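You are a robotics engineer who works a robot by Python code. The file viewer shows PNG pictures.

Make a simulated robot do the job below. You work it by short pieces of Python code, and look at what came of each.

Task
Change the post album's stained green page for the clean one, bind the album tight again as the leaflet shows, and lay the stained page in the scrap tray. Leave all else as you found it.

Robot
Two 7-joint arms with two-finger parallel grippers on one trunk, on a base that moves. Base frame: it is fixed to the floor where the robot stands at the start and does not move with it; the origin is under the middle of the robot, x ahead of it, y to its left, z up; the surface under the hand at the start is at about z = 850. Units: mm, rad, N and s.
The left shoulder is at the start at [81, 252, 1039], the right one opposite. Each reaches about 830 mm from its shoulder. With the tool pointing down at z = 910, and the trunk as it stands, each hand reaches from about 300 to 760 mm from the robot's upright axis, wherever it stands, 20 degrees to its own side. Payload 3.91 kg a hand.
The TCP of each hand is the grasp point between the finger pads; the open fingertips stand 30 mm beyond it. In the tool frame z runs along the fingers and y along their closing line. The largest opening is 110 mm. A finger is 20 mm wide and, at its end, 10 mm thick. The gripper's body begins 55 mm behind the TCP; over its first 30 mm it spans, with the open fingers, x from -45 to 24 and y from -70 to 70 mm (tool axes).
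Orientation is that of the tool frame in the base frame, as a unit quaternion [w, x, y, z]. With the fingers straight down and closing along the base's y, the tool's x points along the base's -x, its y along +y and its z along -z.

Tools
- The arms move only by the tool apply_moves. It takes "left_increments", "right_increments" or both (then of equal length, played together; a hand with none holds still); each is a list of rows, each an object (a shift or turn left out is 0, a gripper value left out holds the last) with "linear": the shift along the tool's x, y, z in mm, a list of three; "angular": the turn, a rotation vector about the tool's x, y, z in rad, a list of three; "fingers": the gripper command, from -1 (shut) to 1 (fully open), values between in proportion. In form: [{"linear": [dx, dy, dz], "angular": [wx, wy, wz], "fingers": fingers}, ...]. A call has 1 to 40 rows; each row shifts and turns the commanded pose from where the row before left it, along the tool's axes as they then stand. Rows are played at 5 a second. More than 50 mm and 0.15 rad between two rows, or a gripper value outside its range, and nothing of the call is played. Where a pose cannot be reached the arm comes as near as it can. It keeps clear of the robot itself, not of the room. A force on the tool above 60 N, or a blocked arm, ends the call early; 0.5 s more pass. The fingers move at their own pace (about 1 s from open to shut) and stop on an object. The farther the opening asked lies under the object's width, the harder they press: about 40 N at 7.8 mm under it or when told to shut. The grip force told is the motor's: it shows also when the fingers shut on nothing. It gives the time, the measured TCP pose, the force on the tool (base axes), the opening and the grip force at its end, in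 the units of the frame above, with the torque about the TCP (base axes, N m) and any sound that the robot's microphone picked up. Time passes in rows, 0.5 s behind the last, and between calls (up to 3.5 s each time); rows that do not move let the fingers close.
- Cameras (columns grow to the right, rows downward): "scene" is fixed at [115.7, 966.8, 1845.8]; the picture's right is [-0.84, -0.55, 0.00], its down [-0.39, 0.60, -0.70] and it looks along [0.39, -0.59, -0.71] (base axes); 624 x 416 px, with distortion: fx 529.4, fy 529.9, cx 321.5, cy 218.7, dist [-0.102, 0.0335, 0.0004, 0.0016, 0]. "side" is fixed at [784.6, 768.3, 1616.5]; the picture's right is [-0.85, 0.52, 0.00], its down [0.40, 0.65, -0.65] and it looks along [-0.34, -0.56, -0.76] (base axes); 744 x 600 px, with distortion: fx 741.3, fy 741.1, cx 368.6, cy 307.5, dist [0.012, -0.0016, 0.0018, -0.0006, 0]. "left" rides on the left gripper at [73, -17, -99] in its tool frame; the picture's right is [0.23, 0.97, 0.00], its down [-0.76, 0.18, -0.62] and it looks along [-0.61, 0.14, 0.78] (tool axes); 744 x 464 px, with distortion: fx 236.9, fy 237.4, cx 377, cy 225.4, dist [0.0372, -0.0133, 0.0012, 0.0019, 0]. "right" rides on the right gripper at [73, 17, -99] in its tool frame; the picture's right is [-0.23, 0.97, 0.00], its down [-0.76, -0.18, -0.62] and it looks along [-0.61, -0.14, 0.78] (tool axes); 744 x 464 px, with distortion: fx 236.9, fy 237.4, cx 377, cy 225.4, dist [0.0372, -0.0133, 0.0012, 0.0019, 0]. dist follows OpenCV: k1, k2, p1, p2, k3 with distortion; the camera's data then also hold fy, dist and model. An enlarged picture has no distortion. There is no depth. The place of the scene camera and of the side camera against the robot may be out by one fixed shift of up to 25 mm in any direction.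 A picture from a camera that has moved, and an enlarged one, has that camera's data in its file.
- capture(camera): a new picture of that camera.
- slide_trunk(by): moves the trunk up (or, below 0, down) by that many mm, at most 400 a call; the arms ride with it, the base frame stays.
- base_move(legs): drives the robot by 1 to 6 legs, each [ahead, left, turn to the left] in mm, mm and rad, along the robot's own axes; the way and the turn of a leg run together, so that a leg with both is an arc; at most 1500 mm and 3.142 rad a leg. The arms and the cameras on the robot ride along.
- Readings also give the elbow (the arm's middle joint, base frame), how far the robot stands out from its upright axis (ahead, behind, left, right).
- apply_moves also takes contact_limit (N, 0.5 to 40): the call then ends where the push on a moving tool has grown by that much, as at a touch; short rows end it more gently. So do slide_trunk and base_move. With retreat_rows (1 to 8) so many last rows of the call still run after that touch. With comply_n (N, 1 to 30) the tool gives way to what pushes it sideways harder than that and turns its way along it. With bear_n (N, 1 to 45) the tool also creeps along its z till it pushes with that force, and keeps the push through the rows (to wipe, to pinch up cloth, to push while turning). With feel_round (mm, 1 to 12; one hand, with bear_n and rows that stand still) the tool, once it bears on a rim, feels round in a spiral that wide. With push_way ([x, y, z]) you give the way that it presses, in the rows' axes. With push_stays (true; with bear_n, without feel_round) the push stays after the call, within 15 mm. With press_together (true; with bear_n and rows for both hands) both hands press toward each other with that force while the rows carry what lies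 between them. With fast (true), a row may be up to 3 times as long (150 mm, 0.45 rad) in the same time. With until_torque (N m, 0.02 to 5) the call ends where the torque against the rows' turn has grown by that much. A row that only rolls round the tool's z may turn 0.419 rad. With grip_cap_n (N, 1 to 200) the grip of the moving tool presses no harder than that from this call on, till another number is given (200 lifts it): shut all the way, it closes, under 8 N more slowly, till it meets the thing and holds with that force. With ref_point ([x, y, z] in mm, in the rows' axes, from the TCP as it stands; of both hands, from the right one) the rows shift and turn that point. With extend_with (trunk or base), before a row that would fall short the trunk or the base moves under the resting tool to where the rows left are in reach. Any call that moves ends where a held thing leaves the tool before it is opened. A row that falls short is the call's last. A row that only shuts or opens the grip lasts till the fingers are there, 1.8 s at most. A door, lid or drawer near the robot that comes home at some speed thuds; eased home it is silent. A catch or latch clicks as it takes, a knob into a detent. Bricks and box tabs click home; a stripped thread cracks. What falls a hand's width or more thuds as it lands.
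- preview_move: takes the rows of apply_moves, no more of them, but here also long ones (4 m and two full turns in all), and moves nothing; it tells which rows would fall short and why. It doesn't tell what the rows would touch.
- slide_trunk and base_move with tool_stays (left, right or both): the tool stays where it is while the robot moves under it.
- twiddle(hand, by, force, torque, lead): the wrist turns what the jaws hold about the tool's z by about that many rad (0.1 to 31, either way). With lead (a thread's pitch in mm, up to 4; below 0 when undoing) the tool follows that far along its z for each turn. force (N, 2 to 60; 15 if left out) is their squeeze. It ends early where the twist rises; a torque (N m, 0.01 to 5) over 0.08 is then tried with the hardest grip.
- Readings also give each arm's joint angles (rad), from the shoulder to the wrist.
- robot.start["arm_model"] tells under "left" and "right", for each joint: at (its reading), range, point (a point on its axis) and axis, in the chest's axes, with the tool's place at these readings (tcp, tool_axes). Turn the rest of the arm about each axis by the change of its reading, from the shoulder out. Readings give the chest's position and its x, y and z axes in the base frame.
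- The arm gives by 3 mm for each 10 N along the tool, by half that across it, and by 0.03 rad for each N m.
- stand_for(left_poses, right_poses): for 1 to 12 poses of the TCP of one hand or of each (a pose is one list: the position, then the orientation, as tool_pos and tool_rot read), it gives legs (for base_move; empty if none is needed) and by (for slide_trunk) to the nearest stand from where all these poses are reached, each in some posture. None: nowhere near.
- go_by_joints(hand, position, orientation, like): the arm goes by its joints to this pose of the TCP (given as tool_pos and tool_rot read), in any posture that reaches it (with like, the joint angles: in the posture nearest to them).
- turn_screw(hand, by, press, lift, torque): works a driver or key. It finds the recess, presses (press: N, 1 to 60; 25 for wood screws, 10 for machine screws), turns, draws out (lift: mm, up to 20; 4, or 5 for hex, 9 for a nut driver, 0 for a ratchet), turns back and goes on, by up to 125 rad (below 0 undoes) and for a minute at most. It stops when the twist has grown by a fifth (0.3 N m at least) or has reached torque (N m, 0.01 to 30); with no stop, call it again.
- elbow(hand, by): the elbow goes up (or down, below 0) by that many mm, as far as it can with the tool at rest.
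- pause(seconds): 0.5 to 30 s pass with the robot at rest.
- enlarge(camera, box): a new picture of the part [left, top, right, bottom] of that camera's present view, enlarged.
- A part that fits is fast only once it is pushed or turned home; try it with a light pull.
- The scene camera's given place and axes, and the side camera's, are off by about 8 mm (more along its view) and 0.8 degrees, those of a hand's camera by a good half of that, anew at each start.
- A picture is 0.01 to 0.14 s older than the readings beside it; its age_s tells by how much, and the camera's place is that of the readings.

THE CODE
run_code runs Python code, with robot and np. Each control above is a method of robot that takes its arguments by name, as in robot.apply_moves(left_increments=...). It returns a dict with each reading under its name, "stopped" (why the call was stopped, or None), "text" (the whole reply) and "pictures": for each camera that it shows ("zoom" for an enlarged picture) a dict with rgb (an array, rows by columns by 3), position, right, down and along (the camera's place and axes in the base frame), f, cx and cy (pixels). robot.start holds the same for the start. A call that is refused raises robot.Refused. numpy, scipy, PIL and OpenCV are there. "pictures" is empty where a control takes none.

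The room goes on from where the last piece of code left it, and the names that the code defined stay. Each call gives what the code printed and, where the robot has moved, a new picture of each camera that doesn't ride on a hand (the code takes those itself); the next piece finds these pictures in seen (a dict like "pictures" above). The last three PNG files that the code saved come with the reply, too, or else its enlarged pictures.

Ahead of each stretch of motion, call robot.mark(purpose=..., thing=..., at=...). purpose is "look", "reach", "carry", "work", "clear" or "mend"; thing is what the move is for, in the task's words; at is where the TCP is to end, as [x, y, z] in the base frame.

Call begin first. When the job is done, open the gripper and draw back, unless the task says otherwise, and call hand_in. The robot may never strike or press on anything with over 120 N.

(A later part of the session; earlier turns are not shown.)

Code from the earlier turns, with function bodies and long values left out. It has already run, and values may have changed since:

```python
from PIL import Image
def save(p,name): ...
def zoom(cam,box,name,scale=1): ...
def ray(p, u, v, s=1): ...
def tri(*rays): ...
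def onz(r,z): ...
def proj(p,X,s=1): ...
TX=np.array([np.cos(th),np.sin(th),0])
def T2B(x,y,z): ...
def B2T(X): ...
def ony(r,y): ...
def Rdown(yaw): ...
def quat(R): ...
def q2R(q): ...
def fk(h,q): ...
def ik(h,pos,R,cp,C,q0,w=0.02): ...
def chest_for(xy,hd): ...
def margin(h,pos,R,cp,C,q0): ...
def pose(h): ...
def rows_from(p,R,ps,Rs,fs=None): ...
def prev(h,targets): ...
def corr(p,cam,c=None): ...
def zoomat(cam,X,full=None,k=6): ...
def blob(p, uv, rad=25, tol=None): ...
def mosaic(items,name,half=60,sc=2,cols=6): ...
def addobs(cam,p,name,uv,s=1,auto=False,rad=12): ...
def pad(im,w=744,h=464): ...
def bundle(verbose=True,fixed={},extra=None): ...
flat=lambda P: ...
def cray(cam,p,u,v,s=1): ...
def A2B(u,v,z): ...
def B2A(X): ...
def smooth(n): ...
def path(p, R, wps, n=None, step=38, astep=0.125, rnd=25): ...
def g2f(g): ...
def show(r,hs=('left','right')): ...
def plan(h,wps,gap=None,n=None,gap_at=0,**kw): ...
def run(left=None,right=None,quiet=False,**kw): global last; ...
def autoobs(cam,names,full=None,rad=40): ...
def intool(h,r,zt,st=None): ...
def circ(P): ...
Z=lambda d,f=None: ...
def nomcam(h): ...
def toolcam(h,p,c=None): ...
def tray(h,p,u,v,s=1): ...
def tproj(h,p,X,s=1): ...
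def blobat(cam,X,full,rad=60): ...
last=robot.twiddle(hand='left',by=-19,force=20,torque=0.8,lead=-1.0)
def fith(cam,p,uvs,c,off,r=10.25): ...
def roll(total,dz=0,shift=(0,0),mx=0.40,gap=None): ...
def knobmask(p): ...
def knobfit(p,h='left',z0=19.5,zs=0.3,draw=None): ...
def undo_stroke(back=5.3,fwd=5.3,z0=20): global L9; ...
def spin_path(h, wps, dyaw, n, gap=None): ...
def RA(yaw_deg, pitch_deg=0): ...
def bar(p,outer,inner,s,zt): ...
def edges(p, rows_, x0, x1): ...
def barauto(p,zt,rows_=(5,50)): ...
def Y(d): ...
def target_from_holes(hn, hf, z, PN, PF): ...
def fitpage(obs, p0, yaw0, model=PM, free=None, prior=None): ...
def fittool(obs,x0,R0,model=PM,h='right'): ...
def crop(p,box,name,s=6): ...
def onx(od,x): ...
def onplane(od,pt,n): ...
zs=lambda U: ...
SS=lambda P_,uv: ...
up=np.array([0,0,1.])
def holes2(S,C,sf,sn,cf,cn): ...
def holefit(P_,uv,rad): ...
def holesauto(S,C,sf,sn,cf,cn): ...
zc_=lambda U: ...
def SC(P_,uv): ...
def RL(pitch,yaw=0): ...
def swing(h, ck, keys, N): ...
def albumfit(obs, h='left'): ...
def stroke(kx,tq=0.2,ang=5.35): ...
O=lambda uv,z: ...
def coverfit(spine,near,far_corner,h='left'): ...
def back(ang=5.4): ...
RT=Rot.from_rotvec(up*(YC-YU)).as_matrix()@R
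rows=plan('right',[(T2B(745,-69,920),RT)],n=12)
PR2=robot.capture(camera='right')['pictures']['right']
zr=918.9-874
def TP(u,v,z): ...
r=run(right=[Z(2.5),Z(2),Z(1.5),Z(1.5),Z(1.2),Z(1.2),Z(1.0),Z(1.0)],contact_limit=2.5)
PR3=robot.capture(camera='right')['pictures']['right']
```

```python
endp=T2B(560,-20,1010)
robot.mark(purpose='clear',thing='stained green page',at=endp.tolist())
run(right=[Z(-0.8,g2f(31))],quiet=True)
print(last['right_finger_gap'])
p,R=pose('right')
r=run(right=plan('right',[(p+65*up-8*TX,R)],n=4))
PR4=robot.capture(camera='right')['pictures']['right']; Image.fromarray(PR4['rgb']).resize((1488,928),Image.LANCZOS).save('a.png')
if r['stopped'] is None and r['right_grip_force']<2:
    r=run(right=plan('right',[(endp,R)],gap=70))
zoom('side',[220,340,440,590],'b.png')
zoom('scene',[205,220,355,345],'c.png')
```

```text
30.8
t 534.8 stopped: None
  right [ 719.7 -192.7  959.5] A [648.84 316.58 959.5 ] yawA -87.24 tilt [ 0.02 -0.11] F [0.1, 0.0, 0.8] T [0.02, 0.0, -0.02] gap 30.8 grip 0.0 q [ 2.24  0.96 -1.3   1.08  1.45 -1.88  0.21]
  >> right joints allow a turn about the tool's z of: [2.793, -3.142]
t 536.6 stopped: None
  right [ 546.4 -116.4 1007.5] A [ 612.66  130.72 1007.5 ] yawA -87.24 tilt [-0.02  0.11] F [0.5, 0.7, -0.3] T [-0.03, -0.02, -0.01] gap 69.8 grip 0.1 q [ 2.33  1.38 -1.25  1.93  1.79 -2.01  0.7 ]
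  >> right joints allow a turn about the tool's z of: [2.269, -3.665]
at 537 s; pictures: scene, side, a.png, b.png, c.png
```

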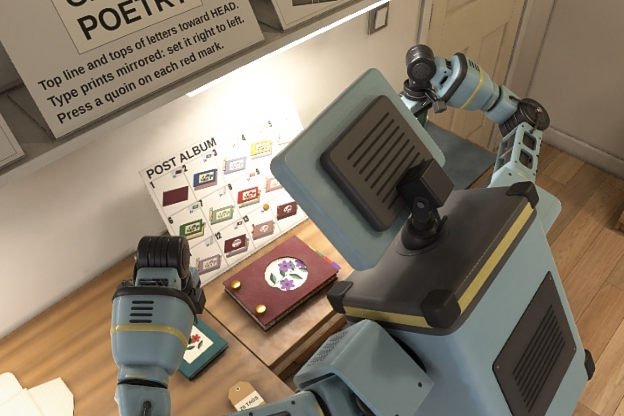

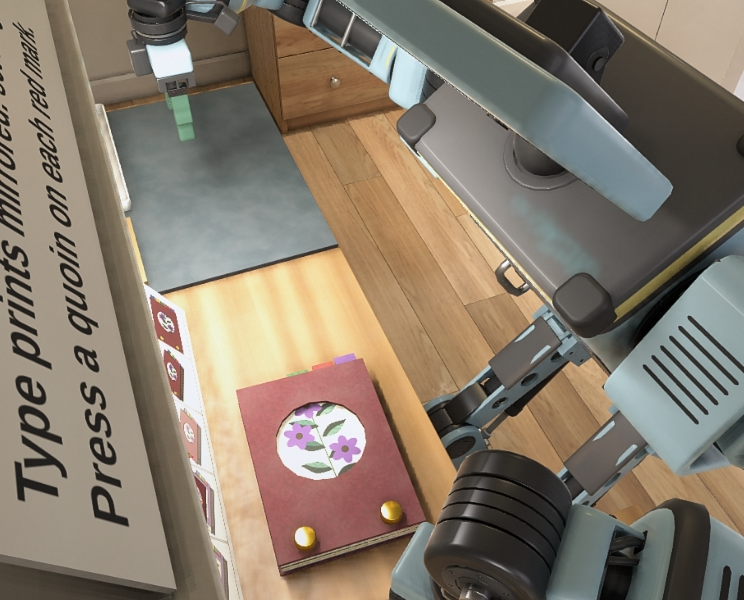

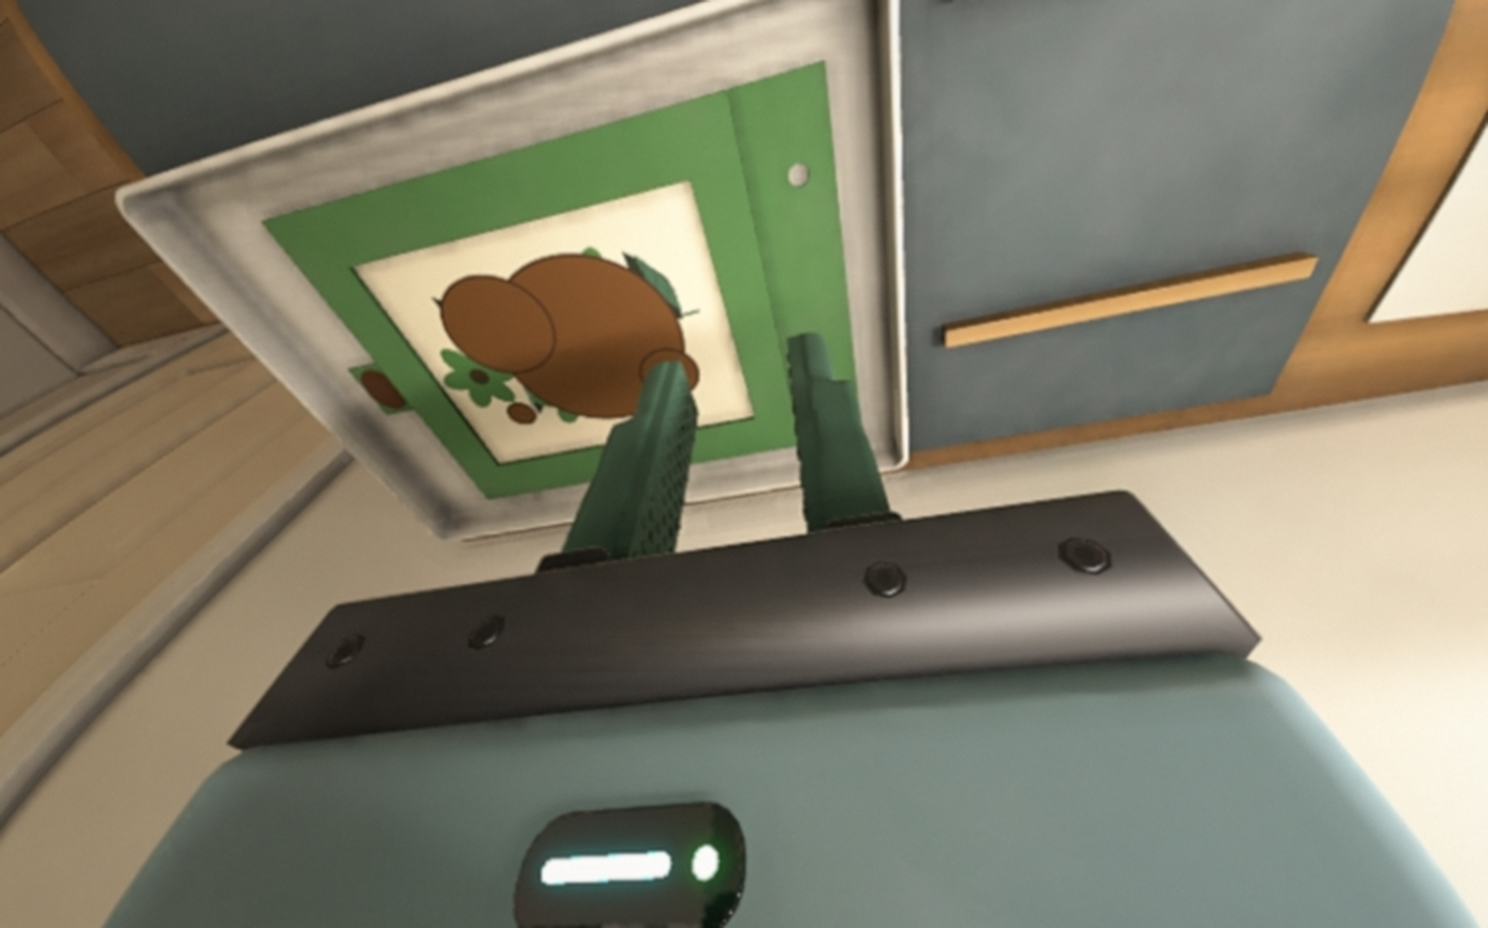

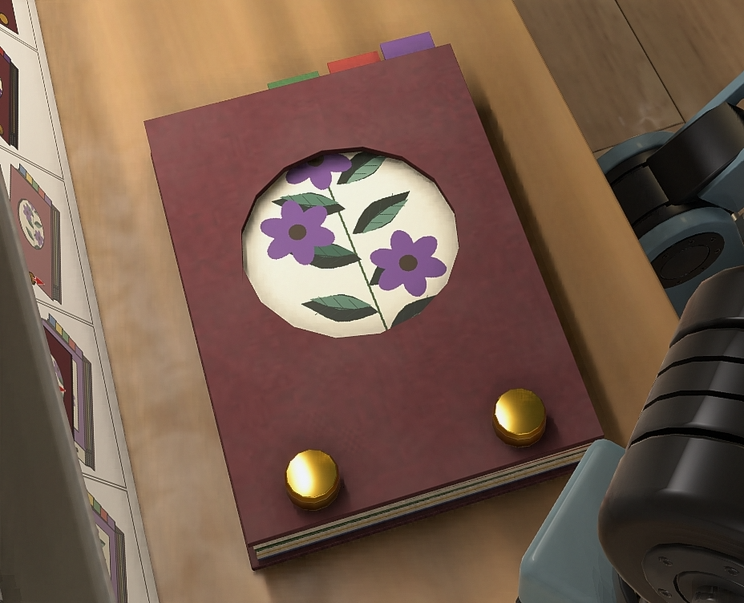

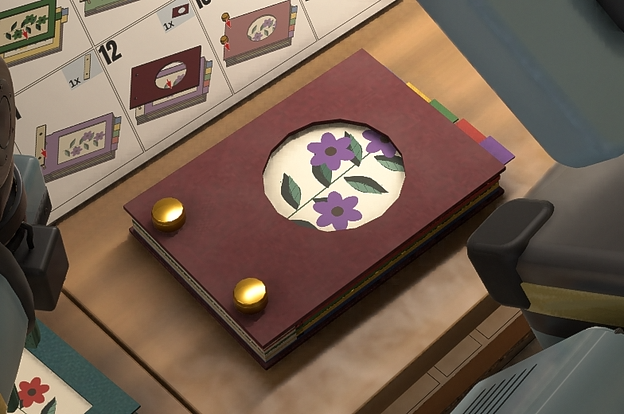

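```python
S=robot.start['pictures']; print(S.keys())
a=np.hstack([S['scene']['rgb'],robot.capture(camera='scene')['pictures']['scene']['rgb']])
b=np.hstack([S['side']['rgb'],robot.capture(camera='side')['pictures']['side']['rgb']])
Image.fromarray(a).save('a.png'); Image.fromarray(b).save('b.png')
zoom('scene',[130,120,330,290],'c.png',scale=1.6)
print(last['left_finger_gap'],last['right_finger_gap'],last['left_contact_force'],last['right_contact_force'])
```

```text
dict_keys(['scene', 'right', 'left', 'side'])
31.8 69.8 [0.2, 0.0, 0.6] [0.5, 0.7, -0.3]
at 537 s; pictures: a.png, b.png, c.png
```

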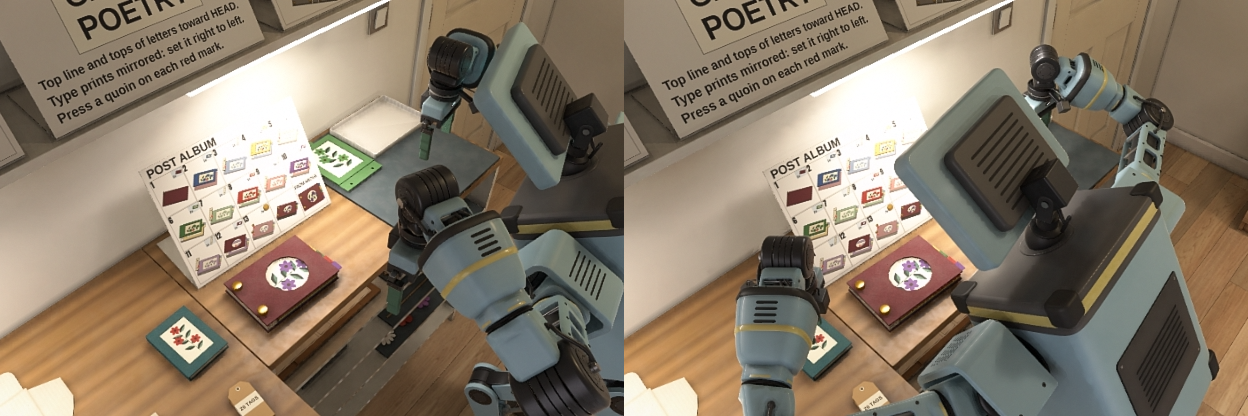

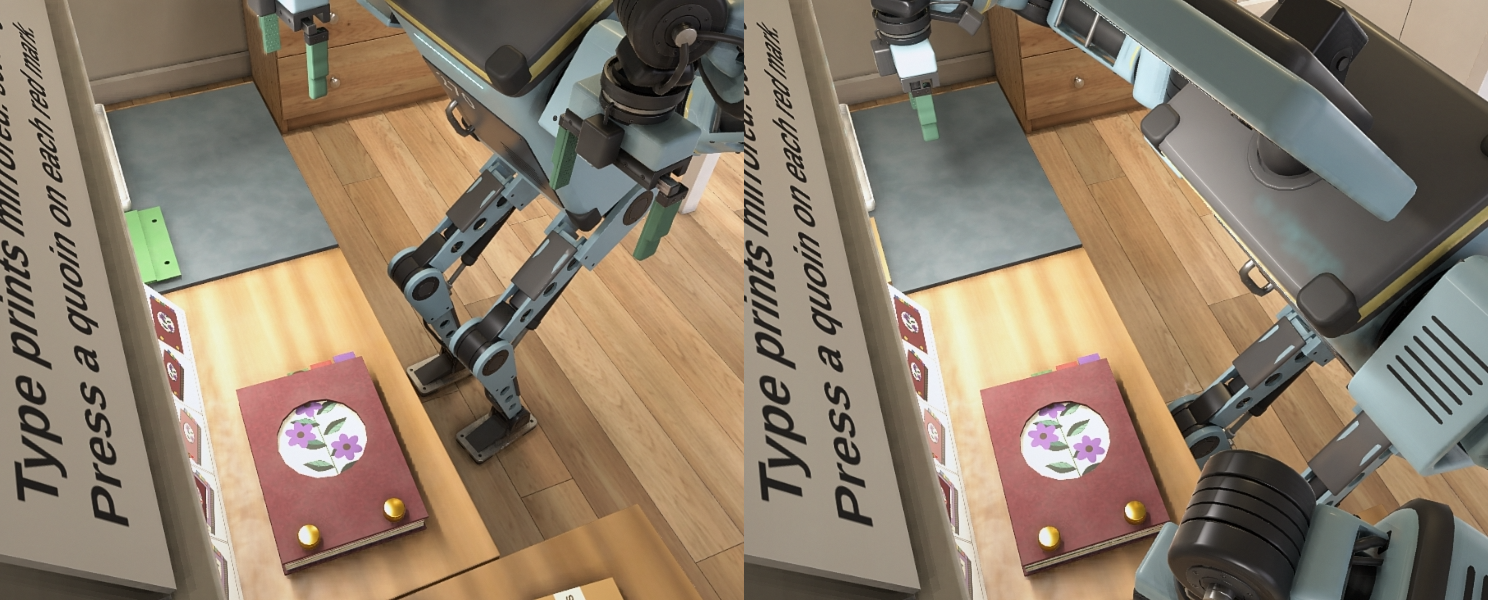

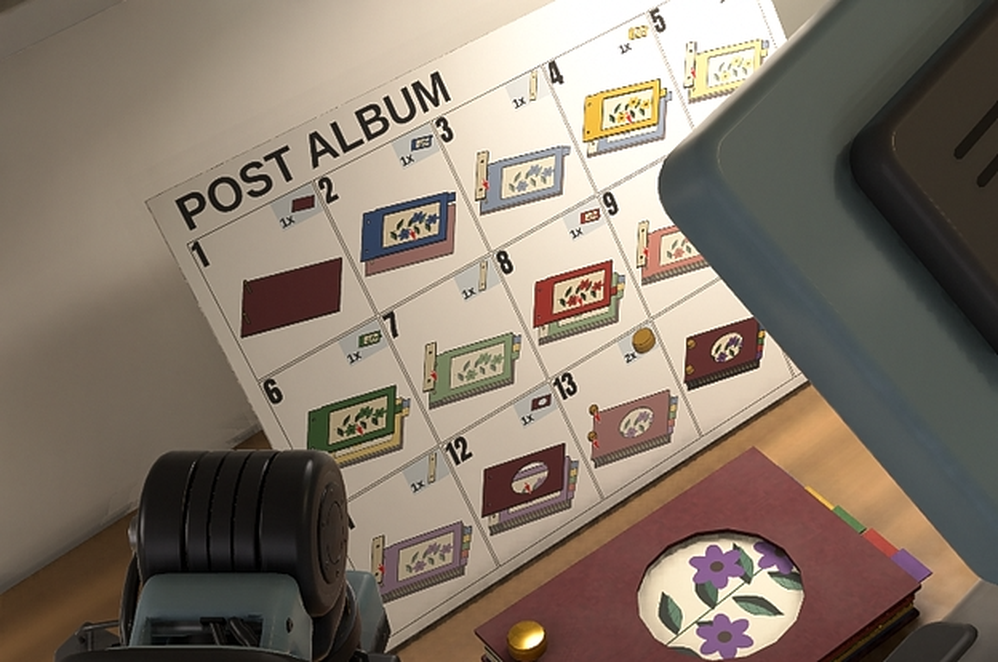

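Request:
hand_in()

```text
Handed in.
```

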